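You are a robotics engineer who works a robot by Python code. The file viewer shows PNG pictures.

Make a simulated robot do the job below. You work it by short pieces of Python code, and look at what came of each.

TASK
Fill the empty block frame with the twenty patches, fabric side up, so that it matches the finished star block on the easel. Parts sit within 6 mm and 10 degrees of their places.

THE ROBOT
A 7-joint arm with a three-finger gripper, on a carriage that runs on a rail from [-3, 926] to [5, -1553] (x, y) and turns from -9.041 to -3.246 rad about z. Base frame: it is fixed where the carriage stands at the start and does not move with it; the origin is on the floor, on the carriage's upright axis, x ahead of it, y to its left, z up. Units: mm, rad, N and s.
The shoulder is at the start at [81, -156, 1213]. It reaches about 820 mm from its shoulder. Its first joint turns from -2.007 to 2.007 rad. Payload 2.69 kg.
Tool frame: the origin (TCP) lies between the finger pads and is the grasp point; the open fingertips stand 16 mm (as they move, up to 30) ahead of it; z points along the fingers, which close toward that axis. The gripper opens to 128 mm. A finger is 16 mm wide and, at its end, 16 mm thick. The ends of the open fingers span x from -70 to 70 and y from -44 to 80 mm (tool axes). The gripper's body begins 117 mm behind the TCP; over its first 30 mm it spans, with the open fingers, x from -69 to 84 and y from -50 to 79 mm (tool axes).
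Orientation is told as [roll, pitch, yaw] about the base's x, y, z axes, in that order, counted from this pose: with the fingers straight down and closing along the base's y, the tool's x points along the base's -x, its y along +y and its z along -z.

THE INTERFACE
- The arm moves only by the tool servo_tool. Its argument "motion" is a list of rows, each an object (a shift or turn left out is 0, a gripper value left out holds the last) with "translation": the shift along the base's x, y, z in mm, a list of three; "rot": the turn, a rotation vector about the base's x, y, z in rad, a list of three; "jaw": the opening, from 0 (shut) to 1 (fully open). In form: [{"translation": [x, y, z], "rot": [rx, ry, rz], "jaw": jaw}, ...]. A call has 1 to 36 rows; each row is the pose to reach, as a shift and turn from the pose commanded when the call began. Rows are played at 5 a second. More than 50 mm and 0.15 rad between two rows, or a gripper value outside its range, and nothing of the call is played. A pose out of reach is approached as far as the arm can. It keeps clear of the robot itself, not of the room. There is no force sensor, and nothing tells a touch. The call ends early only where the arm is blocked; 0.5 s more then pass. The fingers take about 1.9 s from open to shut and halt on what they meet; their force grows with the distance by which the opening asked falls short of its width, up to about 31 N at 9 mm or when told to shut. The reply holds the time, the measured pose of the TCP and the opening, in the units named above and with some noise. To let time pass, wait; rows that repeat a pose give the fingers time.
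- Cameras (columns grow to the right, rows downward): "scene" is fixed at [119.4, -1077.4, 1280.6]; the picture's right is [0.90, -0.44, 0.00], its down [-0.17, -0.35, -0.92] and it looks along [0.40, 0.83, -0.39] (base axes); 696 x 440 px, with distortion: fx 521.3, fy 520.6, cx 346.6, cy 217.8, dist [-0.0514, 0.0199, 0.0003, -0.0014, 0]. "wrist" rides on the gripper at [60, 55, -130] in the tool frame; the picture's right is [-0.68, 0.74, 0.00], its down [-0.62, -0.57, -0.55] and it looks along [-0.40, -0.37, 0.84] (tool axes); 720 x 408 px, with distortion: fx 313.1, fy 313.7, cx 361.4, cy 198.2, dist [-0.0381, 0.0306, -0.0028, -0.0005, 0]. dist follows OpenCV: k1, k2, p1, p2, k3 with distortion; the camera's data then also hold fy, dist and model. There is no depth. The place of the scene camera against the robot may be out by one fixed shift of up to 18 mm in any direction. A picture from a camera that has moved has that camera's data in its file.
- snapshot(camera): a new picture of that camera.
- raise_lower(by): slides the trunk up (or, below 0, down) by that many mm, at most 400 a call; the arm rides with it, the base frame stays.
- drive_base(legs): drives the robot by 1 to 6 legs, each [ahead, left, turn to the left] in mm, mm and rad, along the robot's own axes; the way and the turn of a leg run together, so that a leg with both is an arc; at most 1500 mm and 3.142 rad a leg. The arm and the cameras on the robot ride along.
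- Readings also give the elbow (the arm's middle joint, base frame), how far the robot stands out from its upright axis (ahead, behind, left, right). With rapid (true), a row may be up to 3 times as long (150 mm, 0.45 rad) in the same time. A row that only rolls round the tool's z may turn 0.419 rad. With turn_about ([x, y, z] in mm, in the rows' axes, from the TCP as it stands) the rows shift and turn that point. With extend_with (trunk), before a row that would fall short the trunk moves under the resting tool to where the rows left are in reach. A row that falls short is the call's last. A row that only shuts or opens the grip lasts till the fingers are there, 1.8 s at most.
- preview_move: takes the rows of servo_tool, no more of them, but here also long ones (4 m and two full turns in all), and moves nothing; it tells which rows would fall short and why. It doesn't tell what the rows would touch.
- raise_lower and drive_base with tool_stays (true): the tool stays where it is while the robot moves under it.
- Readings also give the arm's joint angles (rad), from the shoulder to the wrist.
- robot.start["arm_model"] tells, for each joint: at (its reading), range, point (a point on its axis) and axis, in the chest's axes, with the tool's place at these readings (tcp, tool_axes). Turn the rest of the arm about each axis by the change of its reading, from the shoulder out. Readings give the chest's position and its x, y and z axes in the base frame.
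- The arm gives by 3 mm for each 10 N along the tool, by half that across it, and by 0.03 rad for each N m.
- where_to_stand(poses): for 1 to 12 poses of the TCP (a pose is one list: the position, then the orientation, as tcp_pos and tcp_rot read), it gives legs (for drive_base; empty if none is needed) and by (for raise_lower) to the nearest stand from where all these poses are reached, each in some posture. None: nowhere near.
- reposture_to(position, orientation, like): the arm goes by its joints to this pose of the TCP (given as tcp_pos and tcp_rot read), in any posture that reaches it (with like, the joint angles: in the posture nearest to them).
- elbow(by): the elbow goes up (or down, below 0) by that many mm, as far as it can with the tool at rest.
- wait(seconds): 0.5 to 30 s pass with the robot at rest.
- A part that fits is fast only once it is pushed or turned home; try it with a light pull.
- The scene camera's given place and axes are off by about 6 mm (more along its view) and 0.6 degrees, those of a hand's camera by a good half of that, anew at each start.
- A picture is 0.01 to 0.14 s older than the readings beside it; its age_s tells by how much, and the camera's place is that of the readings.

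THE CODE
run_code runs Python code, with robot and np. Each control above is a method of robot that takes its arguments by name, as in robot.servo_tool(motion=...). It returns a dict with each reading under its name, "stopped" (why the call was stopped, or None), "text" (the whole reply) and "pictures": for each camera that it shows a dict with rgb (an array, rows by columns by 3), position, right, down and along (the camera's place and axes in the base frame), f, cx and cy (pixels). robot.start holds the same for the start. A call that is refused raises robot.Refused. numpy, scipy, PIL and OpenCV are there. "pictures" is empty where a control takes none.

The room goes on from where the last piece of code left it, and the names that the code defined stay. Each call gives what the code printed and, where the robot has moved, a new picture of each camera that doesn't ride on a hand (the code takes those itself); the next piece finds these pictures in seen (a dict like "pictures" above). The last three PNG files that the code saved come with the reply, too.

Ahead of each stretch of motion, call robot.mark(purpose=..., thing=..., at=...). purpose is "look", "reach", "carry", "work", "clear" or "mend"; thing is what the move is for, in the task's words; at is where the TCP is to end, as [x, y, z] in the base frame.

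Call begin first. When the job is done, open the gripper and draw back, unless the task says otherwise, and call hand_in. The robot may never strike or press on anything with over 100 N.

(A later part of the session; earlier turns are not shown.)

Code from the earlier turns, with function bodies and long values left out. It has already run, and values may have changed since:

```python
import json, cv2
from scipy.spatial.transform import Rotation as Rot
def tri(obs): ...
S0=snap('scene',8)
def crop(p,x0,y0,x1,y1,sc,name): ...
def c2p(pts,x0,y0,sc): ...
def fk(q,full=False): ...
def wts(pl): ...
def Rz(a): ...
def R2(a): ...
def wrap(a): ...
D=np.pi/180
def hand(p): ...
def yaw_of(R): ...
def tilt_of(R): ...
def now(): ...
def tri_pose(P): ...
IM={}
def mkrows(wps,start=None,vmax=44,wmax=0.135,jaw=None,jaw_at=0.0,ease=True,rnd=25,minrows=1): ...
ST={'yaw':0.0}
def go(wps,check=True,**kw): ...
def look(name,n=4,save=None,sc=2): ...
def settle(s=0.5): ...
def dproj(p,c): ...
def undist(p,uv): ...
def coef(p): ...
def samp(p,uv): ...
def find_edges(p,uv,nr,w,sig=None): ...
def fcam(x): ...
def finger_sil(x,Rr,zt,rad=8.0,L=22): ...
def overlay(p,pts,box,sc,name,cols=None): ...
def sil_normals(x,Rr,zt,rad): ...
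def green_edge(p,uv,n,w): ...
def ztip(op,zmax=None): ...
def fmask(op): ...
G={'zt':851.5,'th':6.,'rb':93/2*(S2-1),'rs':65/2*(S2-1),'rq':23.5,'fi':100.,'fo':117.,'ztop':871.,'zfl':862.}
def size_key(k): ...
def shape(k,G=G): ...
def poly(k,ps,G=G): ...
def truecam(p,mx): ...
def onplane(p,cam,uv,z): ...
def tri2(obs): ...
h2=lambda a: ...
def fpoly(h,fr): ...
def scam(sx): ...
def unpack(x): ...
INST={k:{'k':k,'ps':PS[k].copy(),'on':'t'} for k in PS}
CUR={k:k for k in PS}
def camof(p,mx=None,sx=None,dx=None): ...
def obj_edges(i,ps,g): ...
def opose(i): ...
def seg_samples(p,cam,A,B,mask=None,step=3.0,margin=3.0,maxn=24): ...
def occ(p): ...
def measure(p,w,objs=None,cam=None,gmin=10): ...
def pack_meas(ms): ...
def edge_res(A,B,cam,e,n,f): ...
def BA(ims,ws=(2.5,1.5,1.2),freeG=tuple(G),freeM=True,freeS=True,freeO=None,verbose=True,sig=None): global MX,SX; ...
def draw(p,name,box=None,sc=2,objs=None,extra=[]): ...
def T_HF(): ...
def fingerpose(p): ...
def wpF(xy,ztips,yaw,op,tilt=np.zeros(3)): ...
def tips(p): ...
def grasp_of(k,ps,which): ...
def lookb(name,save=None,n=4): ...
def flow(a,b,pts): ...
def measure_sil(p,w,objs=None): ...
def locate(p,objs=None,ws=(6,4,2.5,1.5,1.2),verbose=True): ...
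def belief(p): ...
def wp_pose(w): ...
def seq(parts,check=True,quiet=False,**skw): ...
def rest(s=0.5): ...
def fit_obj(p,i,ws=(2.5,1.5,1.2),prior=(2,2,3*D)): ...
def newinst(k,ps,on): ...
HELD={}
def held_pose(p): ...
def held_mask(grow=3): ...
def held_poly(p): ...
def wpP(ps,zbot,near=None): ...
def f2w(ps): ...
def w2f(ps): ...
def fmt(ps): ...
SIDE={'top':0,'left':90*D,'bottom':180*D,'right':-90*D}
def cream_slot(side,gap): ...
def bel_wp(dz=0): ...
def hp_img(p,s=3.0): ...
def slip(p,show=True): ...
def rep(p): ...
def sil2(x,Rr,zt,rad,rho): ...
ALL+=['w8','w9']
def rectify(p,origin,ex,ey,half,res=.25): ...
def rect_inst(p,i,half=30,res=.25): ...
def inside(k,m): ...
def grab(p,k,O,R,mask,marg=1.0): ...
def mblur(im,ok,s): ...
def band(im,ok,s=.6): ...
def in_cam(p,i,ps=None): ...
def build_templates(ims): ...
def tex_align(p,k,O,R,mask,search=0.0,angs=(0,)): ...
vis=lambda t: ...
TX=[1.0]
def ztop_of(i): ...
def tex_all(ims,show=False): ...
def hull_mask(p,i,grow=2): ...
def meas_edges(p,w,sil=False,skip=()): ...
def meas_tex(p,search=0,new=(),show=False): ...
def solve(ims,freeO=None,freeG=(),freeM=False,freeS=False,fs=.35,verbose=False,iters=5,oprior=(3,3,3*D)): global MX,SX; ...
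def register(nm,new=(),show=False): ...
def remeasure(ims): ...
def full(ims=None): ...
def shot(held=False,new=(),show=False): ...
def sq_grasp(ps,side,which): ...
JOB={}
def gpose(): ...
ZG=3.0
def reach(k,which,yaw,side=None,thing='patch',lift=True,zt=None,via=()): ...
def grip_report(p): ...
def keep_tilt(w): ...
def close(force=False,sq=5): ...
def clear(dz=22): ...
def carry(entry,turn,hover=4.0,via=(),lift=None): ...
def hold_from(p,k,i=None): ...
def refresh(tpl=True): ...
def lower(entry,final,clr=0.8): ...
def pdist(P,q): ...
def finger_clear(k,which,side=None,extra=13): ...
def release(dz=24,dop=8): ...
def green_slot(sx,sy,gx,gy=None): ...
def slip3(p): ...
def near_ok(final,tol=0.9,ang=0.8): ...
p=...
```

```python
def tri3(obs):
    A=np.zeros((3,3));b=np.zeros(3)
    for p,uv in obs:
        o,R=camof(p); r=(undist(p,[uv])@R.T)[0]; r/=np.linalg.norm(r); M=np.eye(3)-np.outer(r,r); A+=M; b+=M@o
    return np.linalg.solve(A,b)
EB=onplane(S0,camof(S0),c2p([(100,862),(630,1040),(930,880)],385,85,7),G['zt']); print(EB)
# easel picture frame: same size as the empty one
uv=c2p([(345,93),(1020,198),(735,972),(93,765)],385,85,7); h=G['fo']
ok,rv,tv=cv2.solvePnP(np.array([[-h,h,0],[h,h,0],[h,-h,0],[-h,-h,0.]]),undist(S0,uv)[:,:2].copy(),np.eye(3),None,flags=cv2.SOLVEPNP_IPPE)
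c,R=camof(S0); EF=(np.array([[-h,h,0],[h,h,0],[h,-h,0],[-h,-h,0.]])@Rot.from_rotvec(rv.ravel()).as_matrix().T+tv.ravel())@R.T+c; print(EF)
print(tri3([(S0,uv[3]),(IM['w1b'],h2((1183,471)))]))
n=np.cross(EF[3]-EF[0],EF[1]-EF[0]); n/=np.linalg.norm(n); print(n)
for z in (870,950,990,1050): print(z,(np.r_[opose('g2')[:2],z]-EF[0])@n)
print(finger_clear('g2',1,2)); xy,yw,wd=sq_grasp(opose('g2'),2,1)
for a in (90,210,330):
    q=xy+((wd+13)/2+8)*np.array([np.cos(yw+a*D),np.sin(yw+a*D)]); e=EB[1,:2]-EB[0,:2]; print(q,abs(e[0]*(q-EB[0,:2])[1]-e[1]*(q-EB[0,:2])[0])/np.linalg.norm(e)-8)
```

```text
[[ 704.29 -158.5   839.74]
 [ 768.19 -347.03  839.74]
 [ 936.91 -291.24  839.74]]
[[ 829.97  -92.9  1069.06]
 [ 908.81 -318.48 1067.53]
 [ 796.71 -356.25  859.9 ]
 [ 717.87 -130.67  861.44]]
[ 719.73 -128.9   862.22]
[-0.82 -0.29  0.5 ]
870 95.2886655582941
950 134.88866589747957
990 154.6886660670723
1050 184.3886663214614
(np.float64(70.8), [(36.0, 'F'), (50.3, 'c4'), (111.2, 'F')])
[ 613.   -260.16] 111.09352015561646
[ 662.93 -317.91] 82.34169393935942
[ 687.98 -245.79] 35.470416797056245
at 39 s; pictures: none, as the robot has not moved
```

```python
p=reach('g2',1,71,side=2,thing='green patch'); p=close(); draw(p,'b.png')
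assert abs(ST['r']['opening']-JOB['wd'])<1.5
p=carry(green_slot(1,-1,2.0),-100); slip3(p); draw(p,'a.png',extra=[held_poly(p)])
```

```text
t 41.2 n 10 tcp [654.7, -274.7, 872.2] d [-1.25  0.04  0.29] rot [ 0.46  0.17 70.76] open 71.3 q [ 0.66 -0.29  1.4   0.73 -0.34  1.21 -1.93] 
reg w20 edges 390 rms 0.32 tex {'g2': 0.03, 'c4': 0.09, 'r3': 0.27} dx [ 0.03  0.76 -0.11] [-0.08 -0.09 -0.16]
   reach error [ 0.33 -0.77 -0.45] [-0.01  0.16 -0.19]
tips off by [-0.02 -0.97] yaw -0.02 over table 2.55 tilt [-0.16 -0.01]
t 42.1 n 2 tcp [654.6, -274.8, 872.3] d [-1.68  0.72  0.84] rot [ 0.46  0.17 70.76] open 58.8 q [ 0.66 -0.3   1.39  0.73 -0.34  1.21 -1.93] 
reg w21 edges 371 rms 0.31 tex {'g2_1': 0.03, 'c4': 0.09, 'r3': 0.26} dx [-0.25  0.64  0.31] [-0.1  -0.13 -0.19]
   reach error [-0.33 -0.24  0.45] [-0.02 -0.05 -0.04]
patch moved (-0.14, -0.38, -0.05 deg) width 58.8 expected 59.2
patch bottom is 2.98 under the fingertips
t 45.8 n 18 tcp [503.6, -284.4, 897.7] d [-0.62  0.93  0.03] rot [  0.29   0.29 -29.11] open 58.8 q [ 1.09 -0.72  0.97  1.67 -0.14  0.59 -0.02] 
reg w22 edges 602 rms 0.19 tex {'c1_2': 0.11, 'c3': 0.05, 'c4': 0.05, 'r4': 0.02} dx [-0.49  0.54 -0.39] [-0.   -0.04  0.02]
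   reach error [-0.78 -0.24 -0.48] [-0.01  0.02  0.15]
slip px [-0.01  0.  ] -0.05 deg corr 0.99 n 3422
held in frame (73.53, -74.50, 0.15 deg) bottom over rim 3.52 tips over rim 6.50 tilt [0.02 0.01]
slip3 mm [-0.01 -0.01 -0.02] deg [-0.    0.2  -0.05]
at 46 s; pictures: scene, b.png, a.png
```

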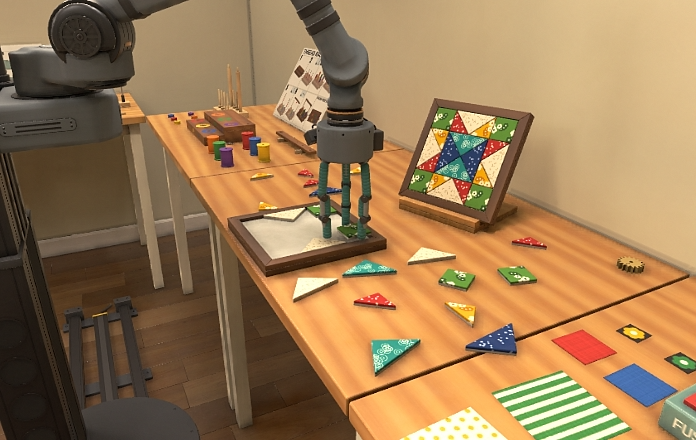

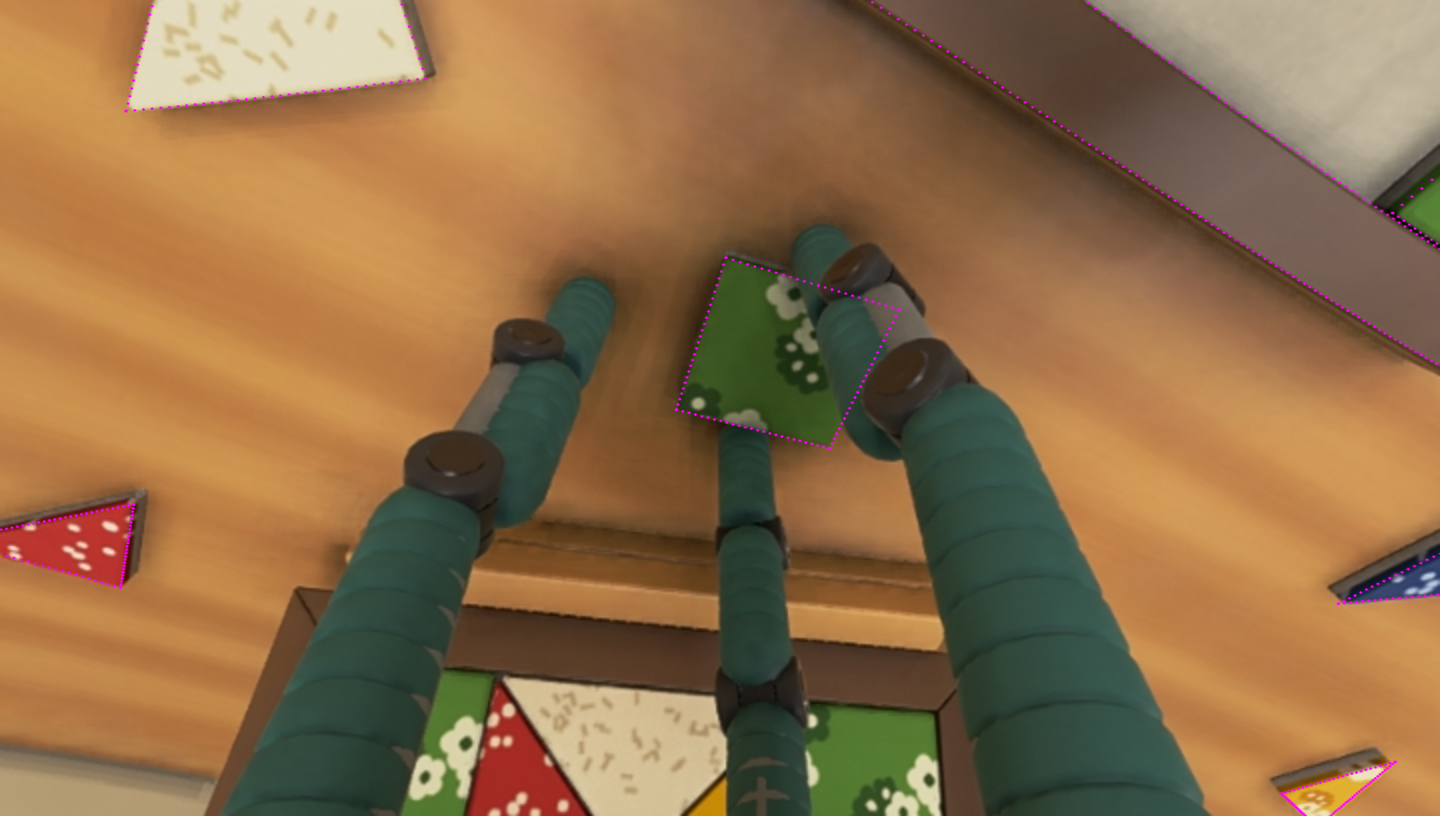

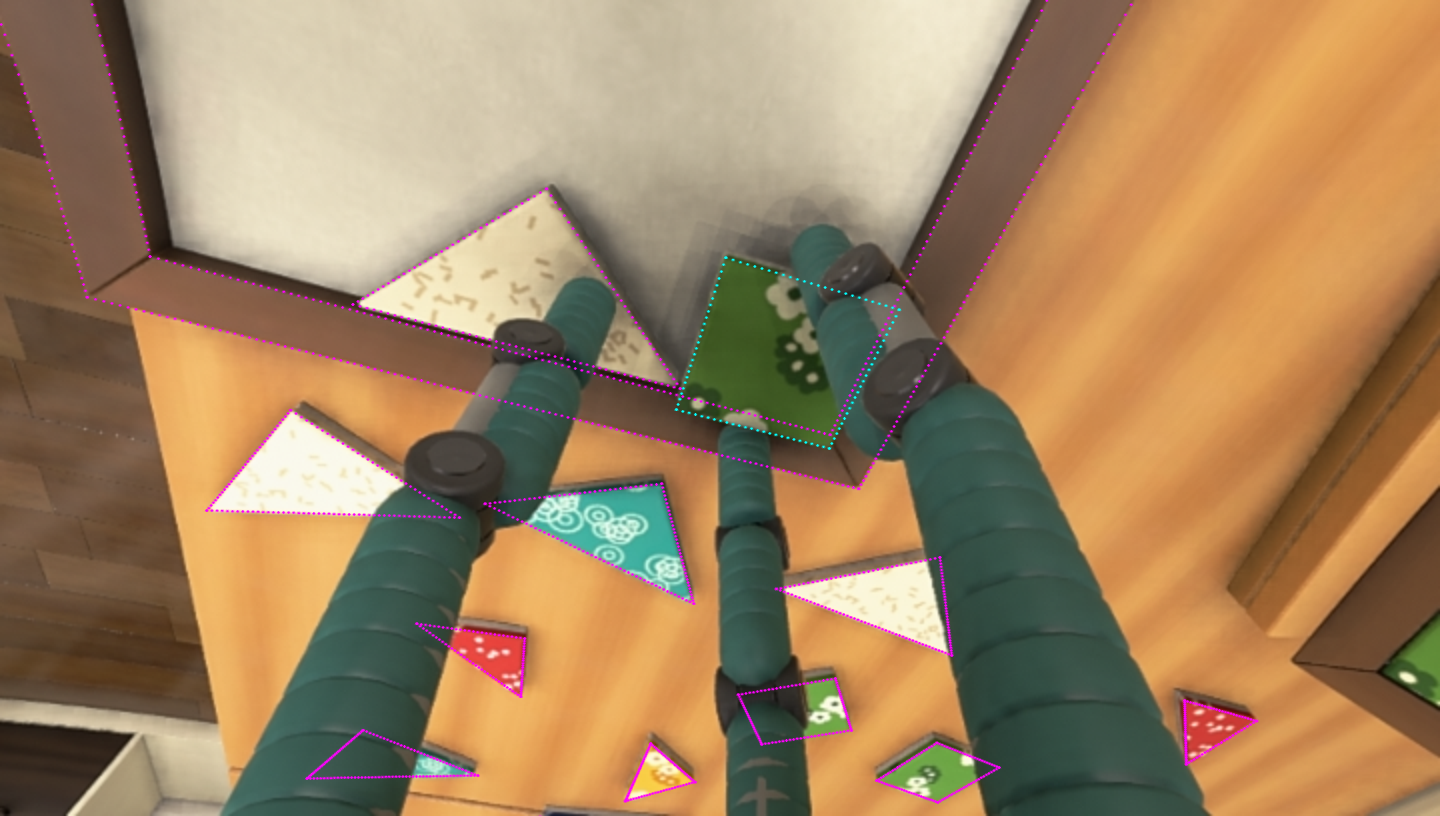

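```python
def gaps(k,ps):
    """clearances of patch k at frame pose ps to the walls and placed patches"""
    P=poly(k,ps); out={'wall':G['fi']-abs(P).max()}
    for j,i in CUR.items():
        if i and j!=k and INST[i]['on']=='f':
            Q=poly(j,w2f(opose(i))); d=min(min(pdist(Q,v) for v in P),min(pdist(P,v) for v in Q))
            if d<6: out[j]=d
    return {a:round(float(b),2) for a,b in out.items()}
def put(entry,final,tol=0.9,ang=0.8):
    print('entry gaps',gaps(HELD['k'],entry),'final gaps',gaps(HELD['k'],final))
    p=lower(entry,final); print('  gaps now',gaps(HELD['k'],JOB['at']))
    if not near_ok(final,tol,ang):
        draw(p,'a.png',extra=[held_poly(p)]); raise RuntimeError('not released')
    k=HELD['k']; p=release(); print('  gaps',gaps(k,w2f(opose(CUR[k])))); draw(p,'a.png'); return p
refresh()
put(green_slot(1,-1,1.2,1.6),green_slot(1,-1,0.4))
print(finger_clear('c3',2))
p=reach('c3',2,-44,thing='cream patch'); p=close()
assert abs(ST['r']['opening']-JOB['wd'])<1.5
p=carry(cream_slot('top',2.0),74); draw(p,'b.png',extra=[held_poly(p)])
```

```text
n 13575 edge med 0.129 {'zt': 839.66, 'th': 7.12, 'rb': 20.32, 'rs': 14.1, 'rq': 24.54, 'fi': 100.84, 'fo': 119.43, 'ztop': 861.57, 'zfl': 853.23}
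MX [0.39 2.43 1.02] [-0.22 -0.13  0.11] dx sd [0.61 0.72 0.56 0.05 0.07 0.07]
patch bottom is 2.98 under the fingertips
entry gaps {'wall': 1.2, 'c1': 1.09} final gaps {'wall': 0.4, 'c1': 1.89}
t 46.9 n 5 tcp [506.4, -285.5, 892.9] d [0.55 1.41 1.29] rot [  0.06   0.34 -28.99] open 58.8 q [ 1.09 -0.71  0.99  1.65 -0.14  0.59 -0.03] 
reg w23 edges 614 rms 0.24 tex {'c1_2': 0.08, 'c3': 0.04, 't1': 0.03, 'c4': 0.09, 'r4': 0.03} dx [ 0.96 -0.82  0.24] [-0.05  0.01  0.08]
   reach error [-0.02  0.1  -0.15] [0.01 0.02 0.15]
slip px [-0.   -0.01] -0.03 deg corr 0.99 n 3422
held in frame (75.87, -75.73, 0.15 deg) bottom over rim -2.35 tips over rim 0.65 tilt [0.07 0.06]
  wanted (75.89, -75.89, 0.00 deg)
  gaps now {'wall': 0.36, 'c1': 1.93}
t 48.4 n 5 tcp [506.1, -285.7, 917.1] d [0.26 1.11 1.64] rot [  0.11   0.34 -29.56] open 67.0 q [ 1.08 -0.7   0.92  1.67 -0.16  0.64 -0.03] 
reg w24 edges 649 rms 0.22 tex {'c1_2': 0.11, 'g2_2': 0.0, 'c3': 0.04, 't1': 0.01, 'c4': 0.03, 'r4': 0.04} dx [-1.3   0.11 -0.76] [ 0.04 -0.1  -0.07]
   reach error [-0.19  0.02  0.86] [-0.04 -0.1  -0.45]
PLACED g2_2 (75.66, -75.78, -0.11 deg) drift (-0.21, -0.05, -0.26 deg)
  gaps {'wall': 0.47, 'c1': 1.61}
(np.float64(-43.7), [(31.3, 'F'), (47.6, 'F'), (46.7, 'r4')])
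t 50.3 n 9 tcp [381.3, -396.1, 872.5] d [-0.56  0.78  0.28] rot [  0.11   0.34 -43.26] open 55.0 q [ 1.32 -0.6   0.99  1.79 -0.1   0.42 -0.07] 
reg w25 edges 471 rms 0.25 tex {'c3': 0.03, 't1': 0.08, 'g3': 0.03} dx [-0.1   0.18 -0.83] [-0.    0.01  0.07]
   reach error [-0.24 -0.4  -1.54] [0.01 0.05 0.33]
tips off by [-0.55 -0.22] yaw 0.53 over table 1.46 tilt [-0.05  0.01]
t 51.8 n 4 tcp [383.1, -396.3, 873.8] d [0.94 0.75 1.58] rot [  0.11   0.34 -43.89] open 41.2 q [ 1.31 -0.6   0.99  1.79 -0.1   0.42 -0.06] 
reg w26 edges 413 rms 0.28 tex {'c3_1': 0.02, 't1': 0.05, 'g3': 0.01} dx [ 0.65 -0.78 -1.2 ] [-0.07 -0.11 -0.07]
   reach error [ 0.27 -0.27  0.76] [-0.05 -0.06  0.04]
patch moved (0.19, 0.02, 0.04 deg) width 41.2 expected 41.8
patch bottom is 3.77 under the fingertips
t 55.0 n 15 tcp [528.2, -208.6, 899.2] d [0.26 2.04 0.32] rot [ 0.23  0.11 30.54] open 41.2 q [ 1.   -0.81  0.93  1.72 -0.14  0.57 -0.88] 
reg w27 edges 466 rms 0.25 tex {'g1_2': 0.06, 'c1_2': 0.09, 'b1': 0.07, 'c2_2': 0.12, 'g2_2': 0.13, 't1': 0.07, 'c4': 0.1, 'g3': 0.08} dx [-0.12  0.87 -0.58] [ 0.03 -0.01 -0.08]
   reach error [1.14 0.97 0.24] [ 0.12  0.03 -0.36]
slip px [0.02 0.03] 0.03 deg corr 0.94 n 3256
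held in frame (79.66, 1.01, 179.64 deg) bottom over rim 4.24 tips over rim 8.01 tilt [ 0.03 -0.12]
at 55 s; pictures: scene, a.png, b.png
```

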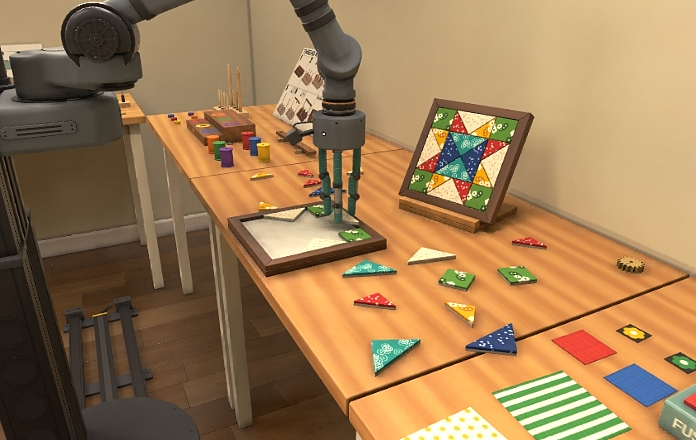

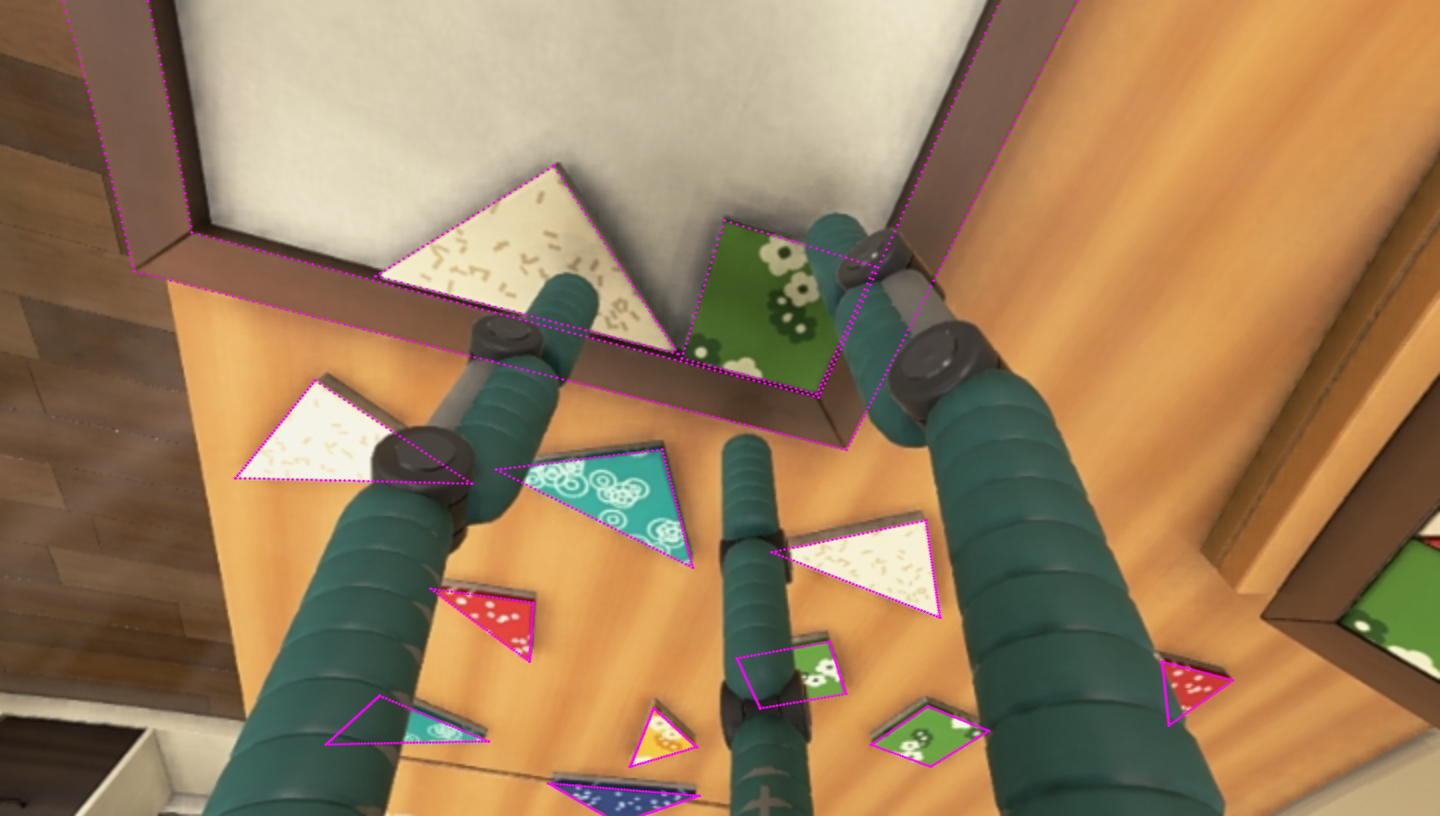

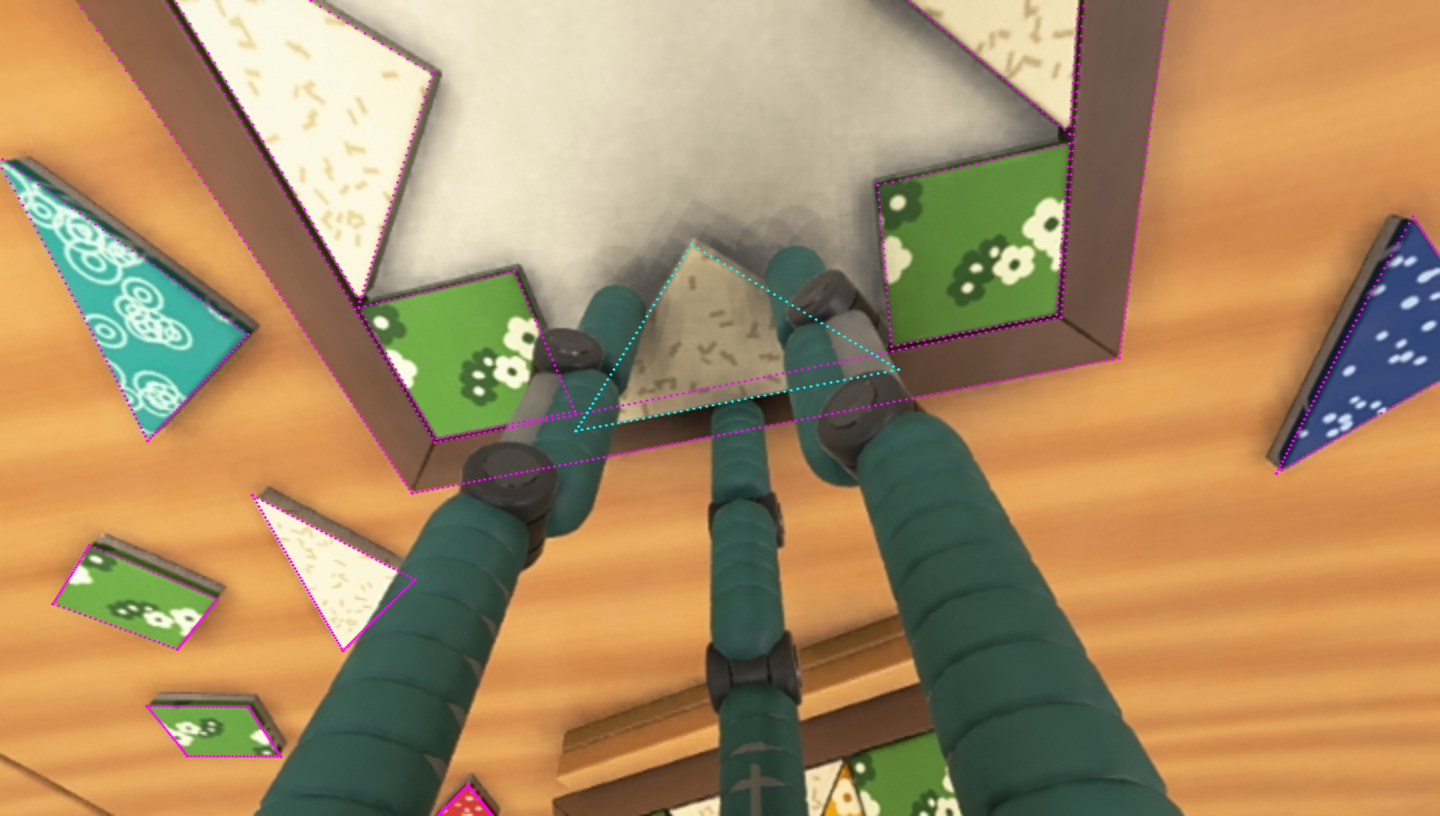

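```python
put(cream_slot('top',1.8),cream_slot('top',0.4))
def can(wps,**kw):
    p0,R0=ST['bel']; rows=[]
    for w in wps:
        h,R=wp_pose(w); rows.append({'translation':[float(v) for v in h-p0],'rot':[float(v) for v in Rot.from_matrix(R@R0.T).as_rotvec()]})
    return robot.preview_move(motion=rows)['text']
for z in (G['zt']+3,G['ztop']+25,G['ztop']+70):
    for x in (725,732,738,745):
        print(round(z),x,can([wpF((x,0),z,0,40)])[:110])
print({k:fmt(opose(k)) for k in ('y2','g4','r3','b1','b2')}, ST['r']['chest position'])
```

```text
entry gaps {'wall': 1.8, 'g1': 1.82, 'g2': 2.22} final gaps {'wall': 0.4, 'g1': 1.94, 'g2': 2.23}
t 56.1 n 5 tcp [527.7, -211.0, 891.9] d [-1.85 -0.32 -0.02] rot [ 0.23  0.17 30.71] open 41.2 q [ 1.   -0.8   0.96  1.71 -0.14  0.56 -0.88] 
reg w28 edges 460 rms 0.23 tex {'g1_2': 0.06, 'c1_2': 0.08, 'b1': 0.08, 'c2_2': 0.11, 'g2_2': 0.16, 't1': 0.06, 'c4': 0.11, 'g3': 0.09} dx [-0.97  0.97 -1.14] [0.09 0.05 0.06]
   reach error [-0.39 -0.47 -0.15] [ 0.02  0.07 -0.05]
slip px [0.  0.1] -0.06 deg corr 0.95 n 3256
held in frame (79.68, -0.46, 179.95 deg) bottom over rim -3.11 tips over rim 0.65 tilt [ 0.1  -0.14]
  wanted (80.11, 0.00, -180.00 deg)
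  gaps now {'wall': 0.79, 'g1': 2.31, 'g2': 1.74}
t 57.7 n 5 tcp [528.8, -209.7, 918.3] d [-0.36  1.45  2.53] rot [ 0.23  0.17 30.71] open 48.8 q [ 1.   -0.8   0.89  1.73 -0.16  0.62 -0.9 ] 
reg w29 edges 465 rms 0.24 tex {'g1_2': 0.07, 'c1_2': 0.09, 'b1': 0.03, 'c2_2': 0.15, 'g2_2': 0.12, 'c3_2': 0.0, 't1': 0.05, 'c4': 0.07, 'g3': 0.08} dx [-0.55 -0.6  -0.3 ] [ 0.06  0.02 -0.06]
   reach error [0.23 0.15 0.09] [-0.02 -0.06  0.01]
PLACED c3_2 (80.09, -0.79, 179.73 deg) drift (0.40, -0.33, -0.22 deg)
  gaps {'wall': 0.2, 'g1': 2.84, 'g2': 1.33}
843 725 every row is in reach
843 732 every row is in reach
843 738 would fall short: row 1 (row 1: the arm can't take that pose from this posture; short by 7.0 mm and 0.017 rad;
843 745 would fall short: row 1 (row 1: the arm can't take that pose from this posture; short by 15.0 mm and 0.017 rad
887 725 every row is in reach
887 732 every row is in reach
887 738 every row is in reach
887 745 would fall short: row 1 (row 1: the arm is stretched; short by 9.0 mm and 0.017 rad; no clear posture reaches 
932 725 every row is in reach
932 732 every row is in reach
932 738 every row is in reach
932 745 would fall short: row 1 (row 1: the arm is stretched; short by 8.0 mm and 0.017 rad; no clear posture reaches 
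{'y2': '(740.36, 114.59, -62.39 deg)', 'g4': '(714.25, -523.35, 164.60 deg)', 'r3': '(831.17, -434.95, 42.14 deg)', 'b1': '(597.22, 10.86, 83.58 deg)', 'b2': '(557.00, -658.82, -82.38 deg)'} [0.2, -0.2, 1226.4]
at 58 s; pictures: scene, a.png
```

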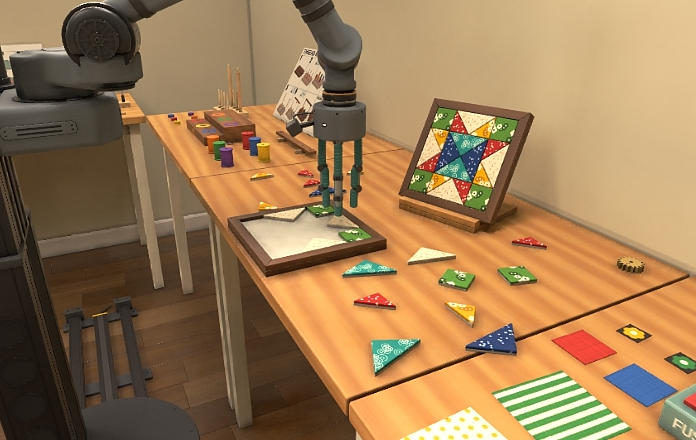

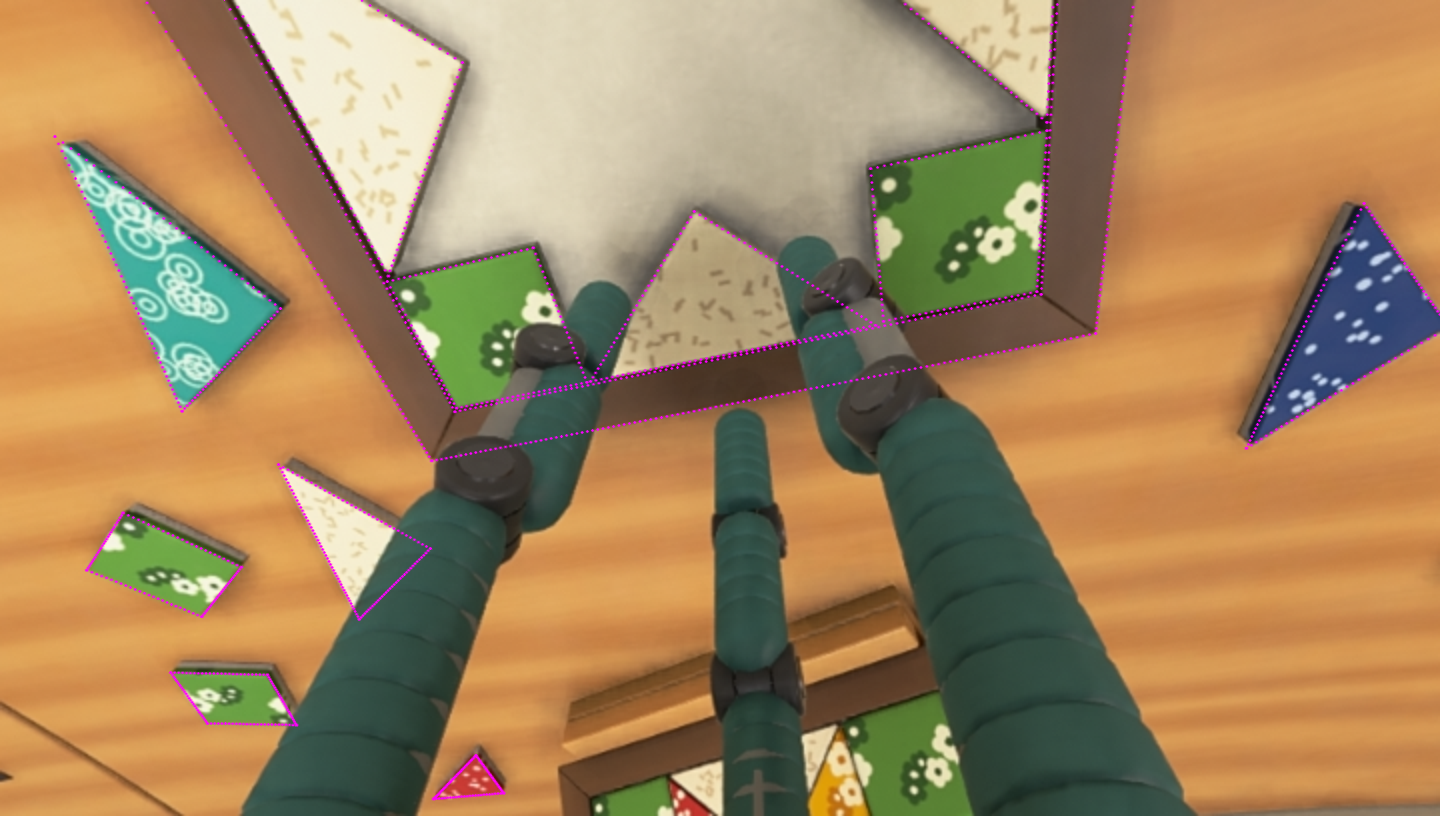

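```python
def drive(y,thing,at):
    x0,y0,h=ST['r']['robot x, y, heading']; robot.mark(purpose='reach',thing=thing,at=[float(v) for v in at])
    r=robot.drive_base(legs=[[0,float(y-y0),0]]); ST['r']=r; print(r['text']); ST['bel']=now(); return shot()
p=drive(118,'yellow patch',[740,115,872]); draw(p,'a.png')
```

```text
t: 59.5
tcp_pos: [528.9, -94.3, 916.8]
tcp_rot: [0.006, 0.003, 0.538]
opening: 48.8
joint angles: [0.997, -0.794, 0.887, 1.728, -0.157, 0.618, -0.899]
elbow: [386.7, -64.0, 1381.3]
trunk travel left (down, up): [-843.0, 147.0]
robot x, y, heading: [2.2, 114.3, 0.005]
stands out: [598.0, 219.0, 1022.0, 1878.0]
chest position: [-0.3, 114.8, 1225.6]
chest axes: [[1.0, 0.0019, -0.0001], [-0.0019, 1.0, 0.0004], [0.0001, -0.0004, 1.0]]
reg w30 edges 503 rms 0.28 tex {'y2': 0.06, 'r2': 0.05, 'g1_2': 0.02, 'c1_2': 0.06, 'b1': 0.03, 'c2_2': 0.07, 'g2_2': 0.13, 'c3_2': 0.06, 'c4': 0.07} dx [1.64 0.11 0.4 ] [-0.02 -0.08  0.01]
   reach error [1.64 0.11 0.4 ] [-0.02 -0.08  0.01]
at 60 s; pictures: scene, a.png
```

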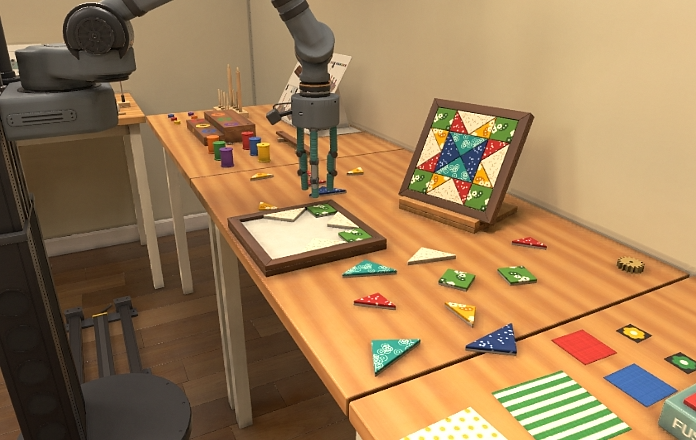

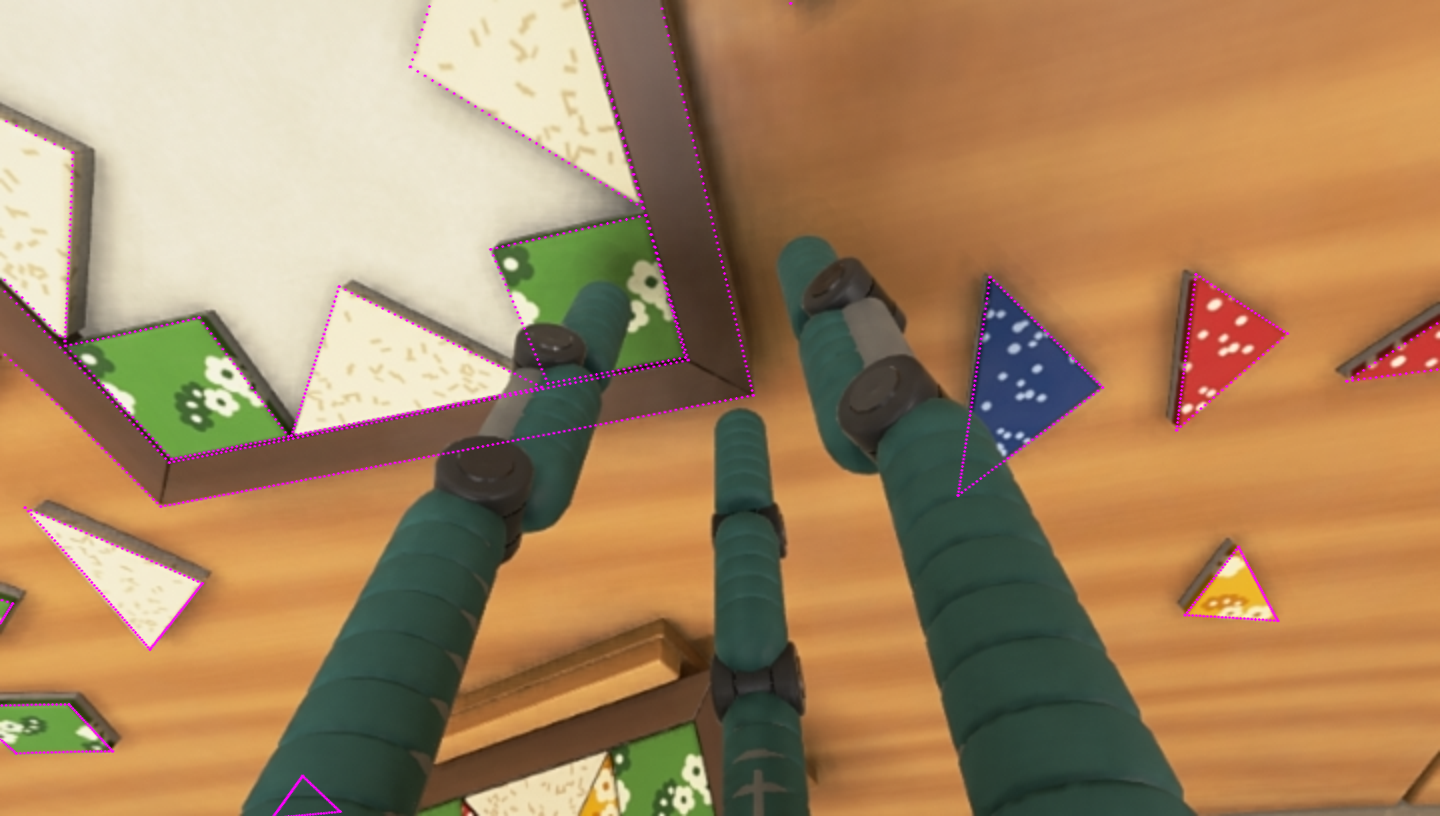

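```python
from scipy.optimize import minimize
def sep(P,Q):
    best=-1e9
    for A,B in ((P,Q),(Q,P)):
        e=np.roll(A,-1,0)-A; n=np.c_[e[:,1],-e[:,0]]/np.linalg.norm(e,axis=1)[:,None]
        best=max(best,((B[None]-A[:,None])*n[:,None]).sum(-1).min(1).max())
    return best
def placed(excl=None): return {j:poly(j,w2f(opose(i))) for j,i in CUR.items() if i and j!=excl and INST[i]['on']=='f'}
def mingap(k,ps,PL):
    P=poly(k,ps); return min([G['fi']-abs(P).max()]+[sep(P,Q) for Q in PL.values() if np.linalg.norm(Q.mean(0)-ps[:2])<110])
def small_slot(k,side,base):
    a=SIDE[side]; sg=1 if k[0]=='r' else -1; PL=placed(k); r=G['rs']
    mk=lambda x:np.r_[R2(a)@[base+r,sg*(50-r)+x[0]],wrap(a+sg*135*D+x[1]*D)]
    o=minimize(lambda x:-mingap(k,mk(x),PL)+.15*x[1]**2,[0,0],method='Nelder-Mead',options=dict(xatol=.01,fatol=.001,initial_simplex=[[0,0],[1,0],[0,.5]]))
    return mk(o.x),mingap(k,mk(o.x),PL)
def small_plan(k,side,gfin=.7,gent=1.8,cap=52.6):
    b=51.
    for _ in range(3): ps,g=small_slot(k,side,b); b=min(cap,b+(g-gfin)*2.414)
    fin,g=small_slot(k,side,b); ent,g2=small_slot(k,side,b-max(0,gent-g)*2.414); ent[2]=fin[2]
    print('plan',k,side,'base %.2f'%b,fmt(fin),'gap %.2f'%g,'entry',fmt(ent),'gap %.2f'%g2); return ent,fin
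def reach(k,which,yaw,side=None,thing='patch',tilt=(0,0,0),via=()):
    JOB.clear(); tv=np.array(tilt,float)*D; JOB.update(k=k,which=which,side=side,yaw=yaw*D,thing=thing,tilt=tv)
    xy,yw,wd=gpose(); assert abs(yw-yaw*D)<12*D,(yw/D,yaw); dz=ztip(wd+13)-ztip(wd)
    end=wpF(xy,G['zt']+ZG+.6,yw,wd,tv); robot.mark(purpose='reach',thing=thing,at=[float(v) for v in end[0]])
    wps=list(via)+[wpF(xy,G['ztop']+22,yw,wd,tv),wpF(xy,G['zt']+ZG+8,yw,wd,tv)]
    seq([('move',wps,dict(rnd=14,op=wd+13)),('move',[end]),('hold',2)])
    p=shot(new=[CUR[k]]); grip_report(p); return p
refresh()
for k,s in (('y2','left'),('y1','top'),('r1','top'),('r2','right')): small_plan(k,s)
xy,yw,wd=grasp_of('y2',opose('y2'),0); print(xy,yw/D,wd)
for t in (0,1,1.5,2,2.5,3): print(t,can([wpF(xy,G['ztop']+22,yw,wd,np.array([0,-t*D,0])),wpF(xy,G['zt']+2,yw,wd,np.array([0,-t*D,0]))])[:120])
```

```text
n 18047 edge med 0.129 {'zt': 839.71, 'th': 7.13, 'rb': 20.3, 'rs': 14.1, 'rq': 24.56, 'fi': 100.81, 'fo': 119.41, 'ztop': 861.71, 'zfl': 853.37}
MX [0.31 2.43 1.06] [-0.22 -0.13  0.11] dx sd [0.71 0.7  0.58 0.05 0.07 0.07]
plan y2 left base 52.11 (35.95, 66.21, -45.38 deg) gap 0.64 entry (34.60, 63.41, -45.38 deg) gap 1.89
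plan y1 top base 51.83 (65.94, -36.41, -135.15 deg) gap 0.69 entry (63.27, -35.27, -135.15 deg) gap 1.81
plan r1 top base 52.60 (66.70, 35.87, 135.85 deg) gap 0.27 entry (63.00, 34.36, 135.85 deg) gap 2.55
plan r2 right base 50.87 (36.15, -64.97, 45.32 deg) gap 0.70 entry (35.02, -62.32, 45.32 deg) gap 1.82
[740.57 114.24] 27.628869445344336 29.10694621858333
0 would fall short: row 2 (row 2: the arm can't take that pose from this posture; short by 32.0 mm and 0.0 rad; the last p
1 every row is in reach
1.5 every row is in reach
2 every row is in reach
2.5 every row is in reach
3 every row is in reach
at 60 s; pictures: scene
```

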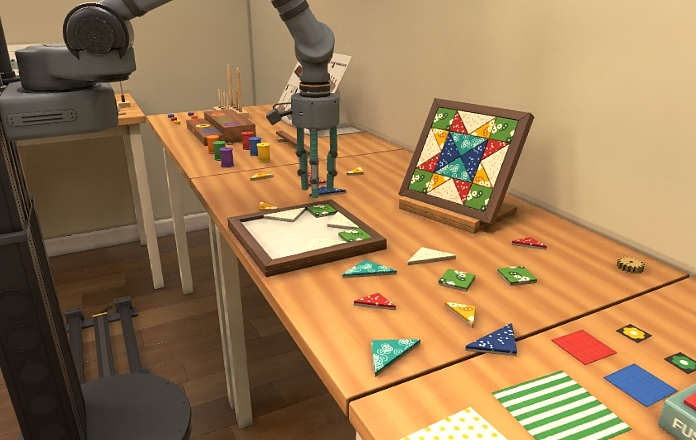

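```python
def small_slot(k,side,base):
    a=SIDE[side]; sg=1 if k[0]=='r' else -1; r=G['rs']
    mk=lambda x:np.r_[R2(a)@[base+r,sg*(50-r)+x[0]],wrap(a+sg*135*D+x[1]*D)]
    PL={j:Q for j,Q in placed(k).items() if sep(poly(k,mk([0,0])),Q)<8}; x=np.zeros(2)
    for st in (.5,.1,.03):
        x=max((x+np.array([u*st,v*st*.5]) for u in range(-5,6) for v in range(-3,4)),key=lambda x:mingap(k,mk(x),PL)-.15*x[1]**2)
    return mk(x),mingap(k,mk(x),PL)
for k,s in (('y2','left'),('r1','top')): small_plan(k,s)
p=reach('y2',0,27.6,thing='yellow patch',tilt=(0,-2.8,0)); draw(p,'a.png')
```

```text
plan y2 left base 52.05 (35.87, 66.15, -45.29 deg) gap 0.68 entry (34.63, 63.44, -45.29 deg) gap 1.87
plan r1 top base 52.60 (66.70, 35.70, 135.85 deg) gap 0.27 entry (63.00, 34.37, 135.85 deg) gap 2.55
t 62.3 n 12 tcp [739.7, 114.8, 872.1] d [-0.21  1.58 -0.37] rot [-1.03 -2.23 27.73] open 41.7 q [ 0.19 -0.24  1.45  0.6  -0.34  1.24 -0.77] 
reg w31 edges 85 rms 0.62 tex {'y2': 0.06} dx [ 0.2  -0.01 -0.11] [-0.04 -0.04  0.  ]
   reach error [ 0.02  0.78 -0.17] [ 0.1  -0.07  0.04]
tips off by [-0.54  0.92] yaw -0.27 over table 3.43 tilt [2.86 0.1 ]
at 62 s; pictures: scene, a.png
```

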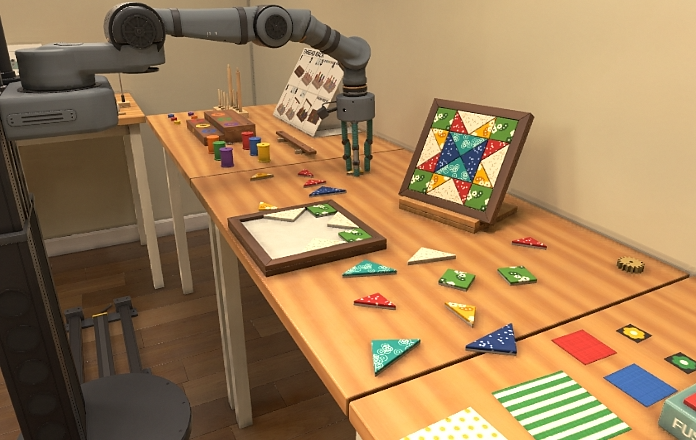

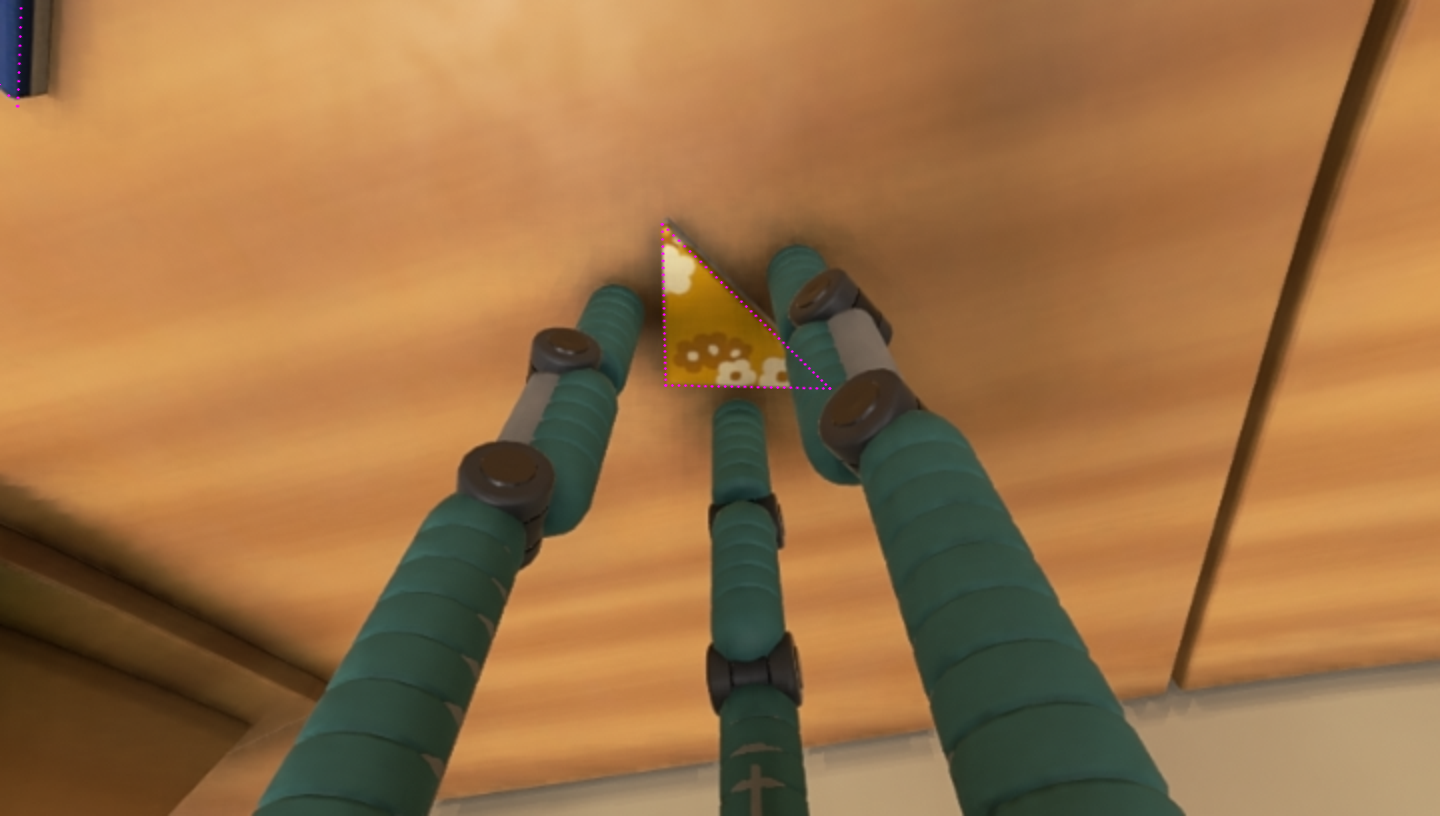

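```python
def small_plan(k,side,gfin=.7,gent=1.8,cap=52.1):
    b=51.
    for _ in range(3): ps,g=small_slot(k,side,b); b=min(cap,b+(g-gfin)*2.414)
    fin,g=small_slot(k,side,b); ent,g2=small_slot(k,side,b-max(0,gent-g)*2.414); ent[2]=fin[2]
    print('plan',k,side,'base %.2f'%b,fmt(fin),'gap %.2f'%g,'entry',fmt(ent),'gap %.2f'%g2); return ent,fin
p=close(); draw(p,'b.png',(260,90,480,260),6)
assert abs(ST['r']['opening']-JOB['wd'])<1.8
ent,fin=small_plan('y2','left')
p=carry(ent,17); slip3(p); draw(p,'a.png',extra=[held_poly(p)])
```

```text
t 63.3 n 2 tcp [739.5, 114.7, 872.3] d [-0.43  0.7  -0.  ] rot [-1.03 -2.41 27.73] open 29.2 q [ 0.19 -0.25  1.45  0.6  -0.34  1.24 -0.77] 
reg w32 edges 81 rms 0.37 tex {'y2_1': 0.05} dx [ 0.25  0.02 -0.12] [-0.02 -0.01  0.03]
   reach error [-0.12 -0.19  0.12] [0.02 0.01 0.01]
patch moved (0.07, 0.50, 0.44 deg) width 29.2 expected 29.1
patch bottom is 3.55 under the fingertips
plan y2 left base 52.05 (35.87, 66.15, -45.29 deg) gap 0.68 entry (34.63, 63.44, -45.29 deg) gap 1.87
t 66.3 n 14 tcp [482.5, -146.4, 898.3] d [ 0.74  2.07 -0.12] rot [-1.49 -2.18 44.81] open 29.2 q [ 1.18 -0.84  0.89  1.85 -0.04  0.42 -1.28] 
reg w33 edges 532 rms 0.32 tex {'r1': 0.09, 'r2': 0.07, 'c1_2': 0.13, 'b1': 0.11, 'c2_2': 0.09, 'g2_2': 0.08, 'c3_2': 0.09, 'c4': 0.08, 'y4': 0.12} dx [-0.28 -0.26  0.41] [0.   0.05 0.01]
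   reach error [ 1.43  0.54 -0.11] [-0.33 -0.06 -0.16]
slip px [ 0.07 -0.08] -0.00 deg corr 0.99 n 1550
held in frame (36.09, 63.81, -45.44 deg) bottom over rim 3.88 tips over rim 7.43 tilt [-0.06  0.33]
slip3 mm [-0.41 -0.35  0.83] deg [-0.21  0.61  0.03]
at 66 s; pictures: scene, b.png, a.png
```

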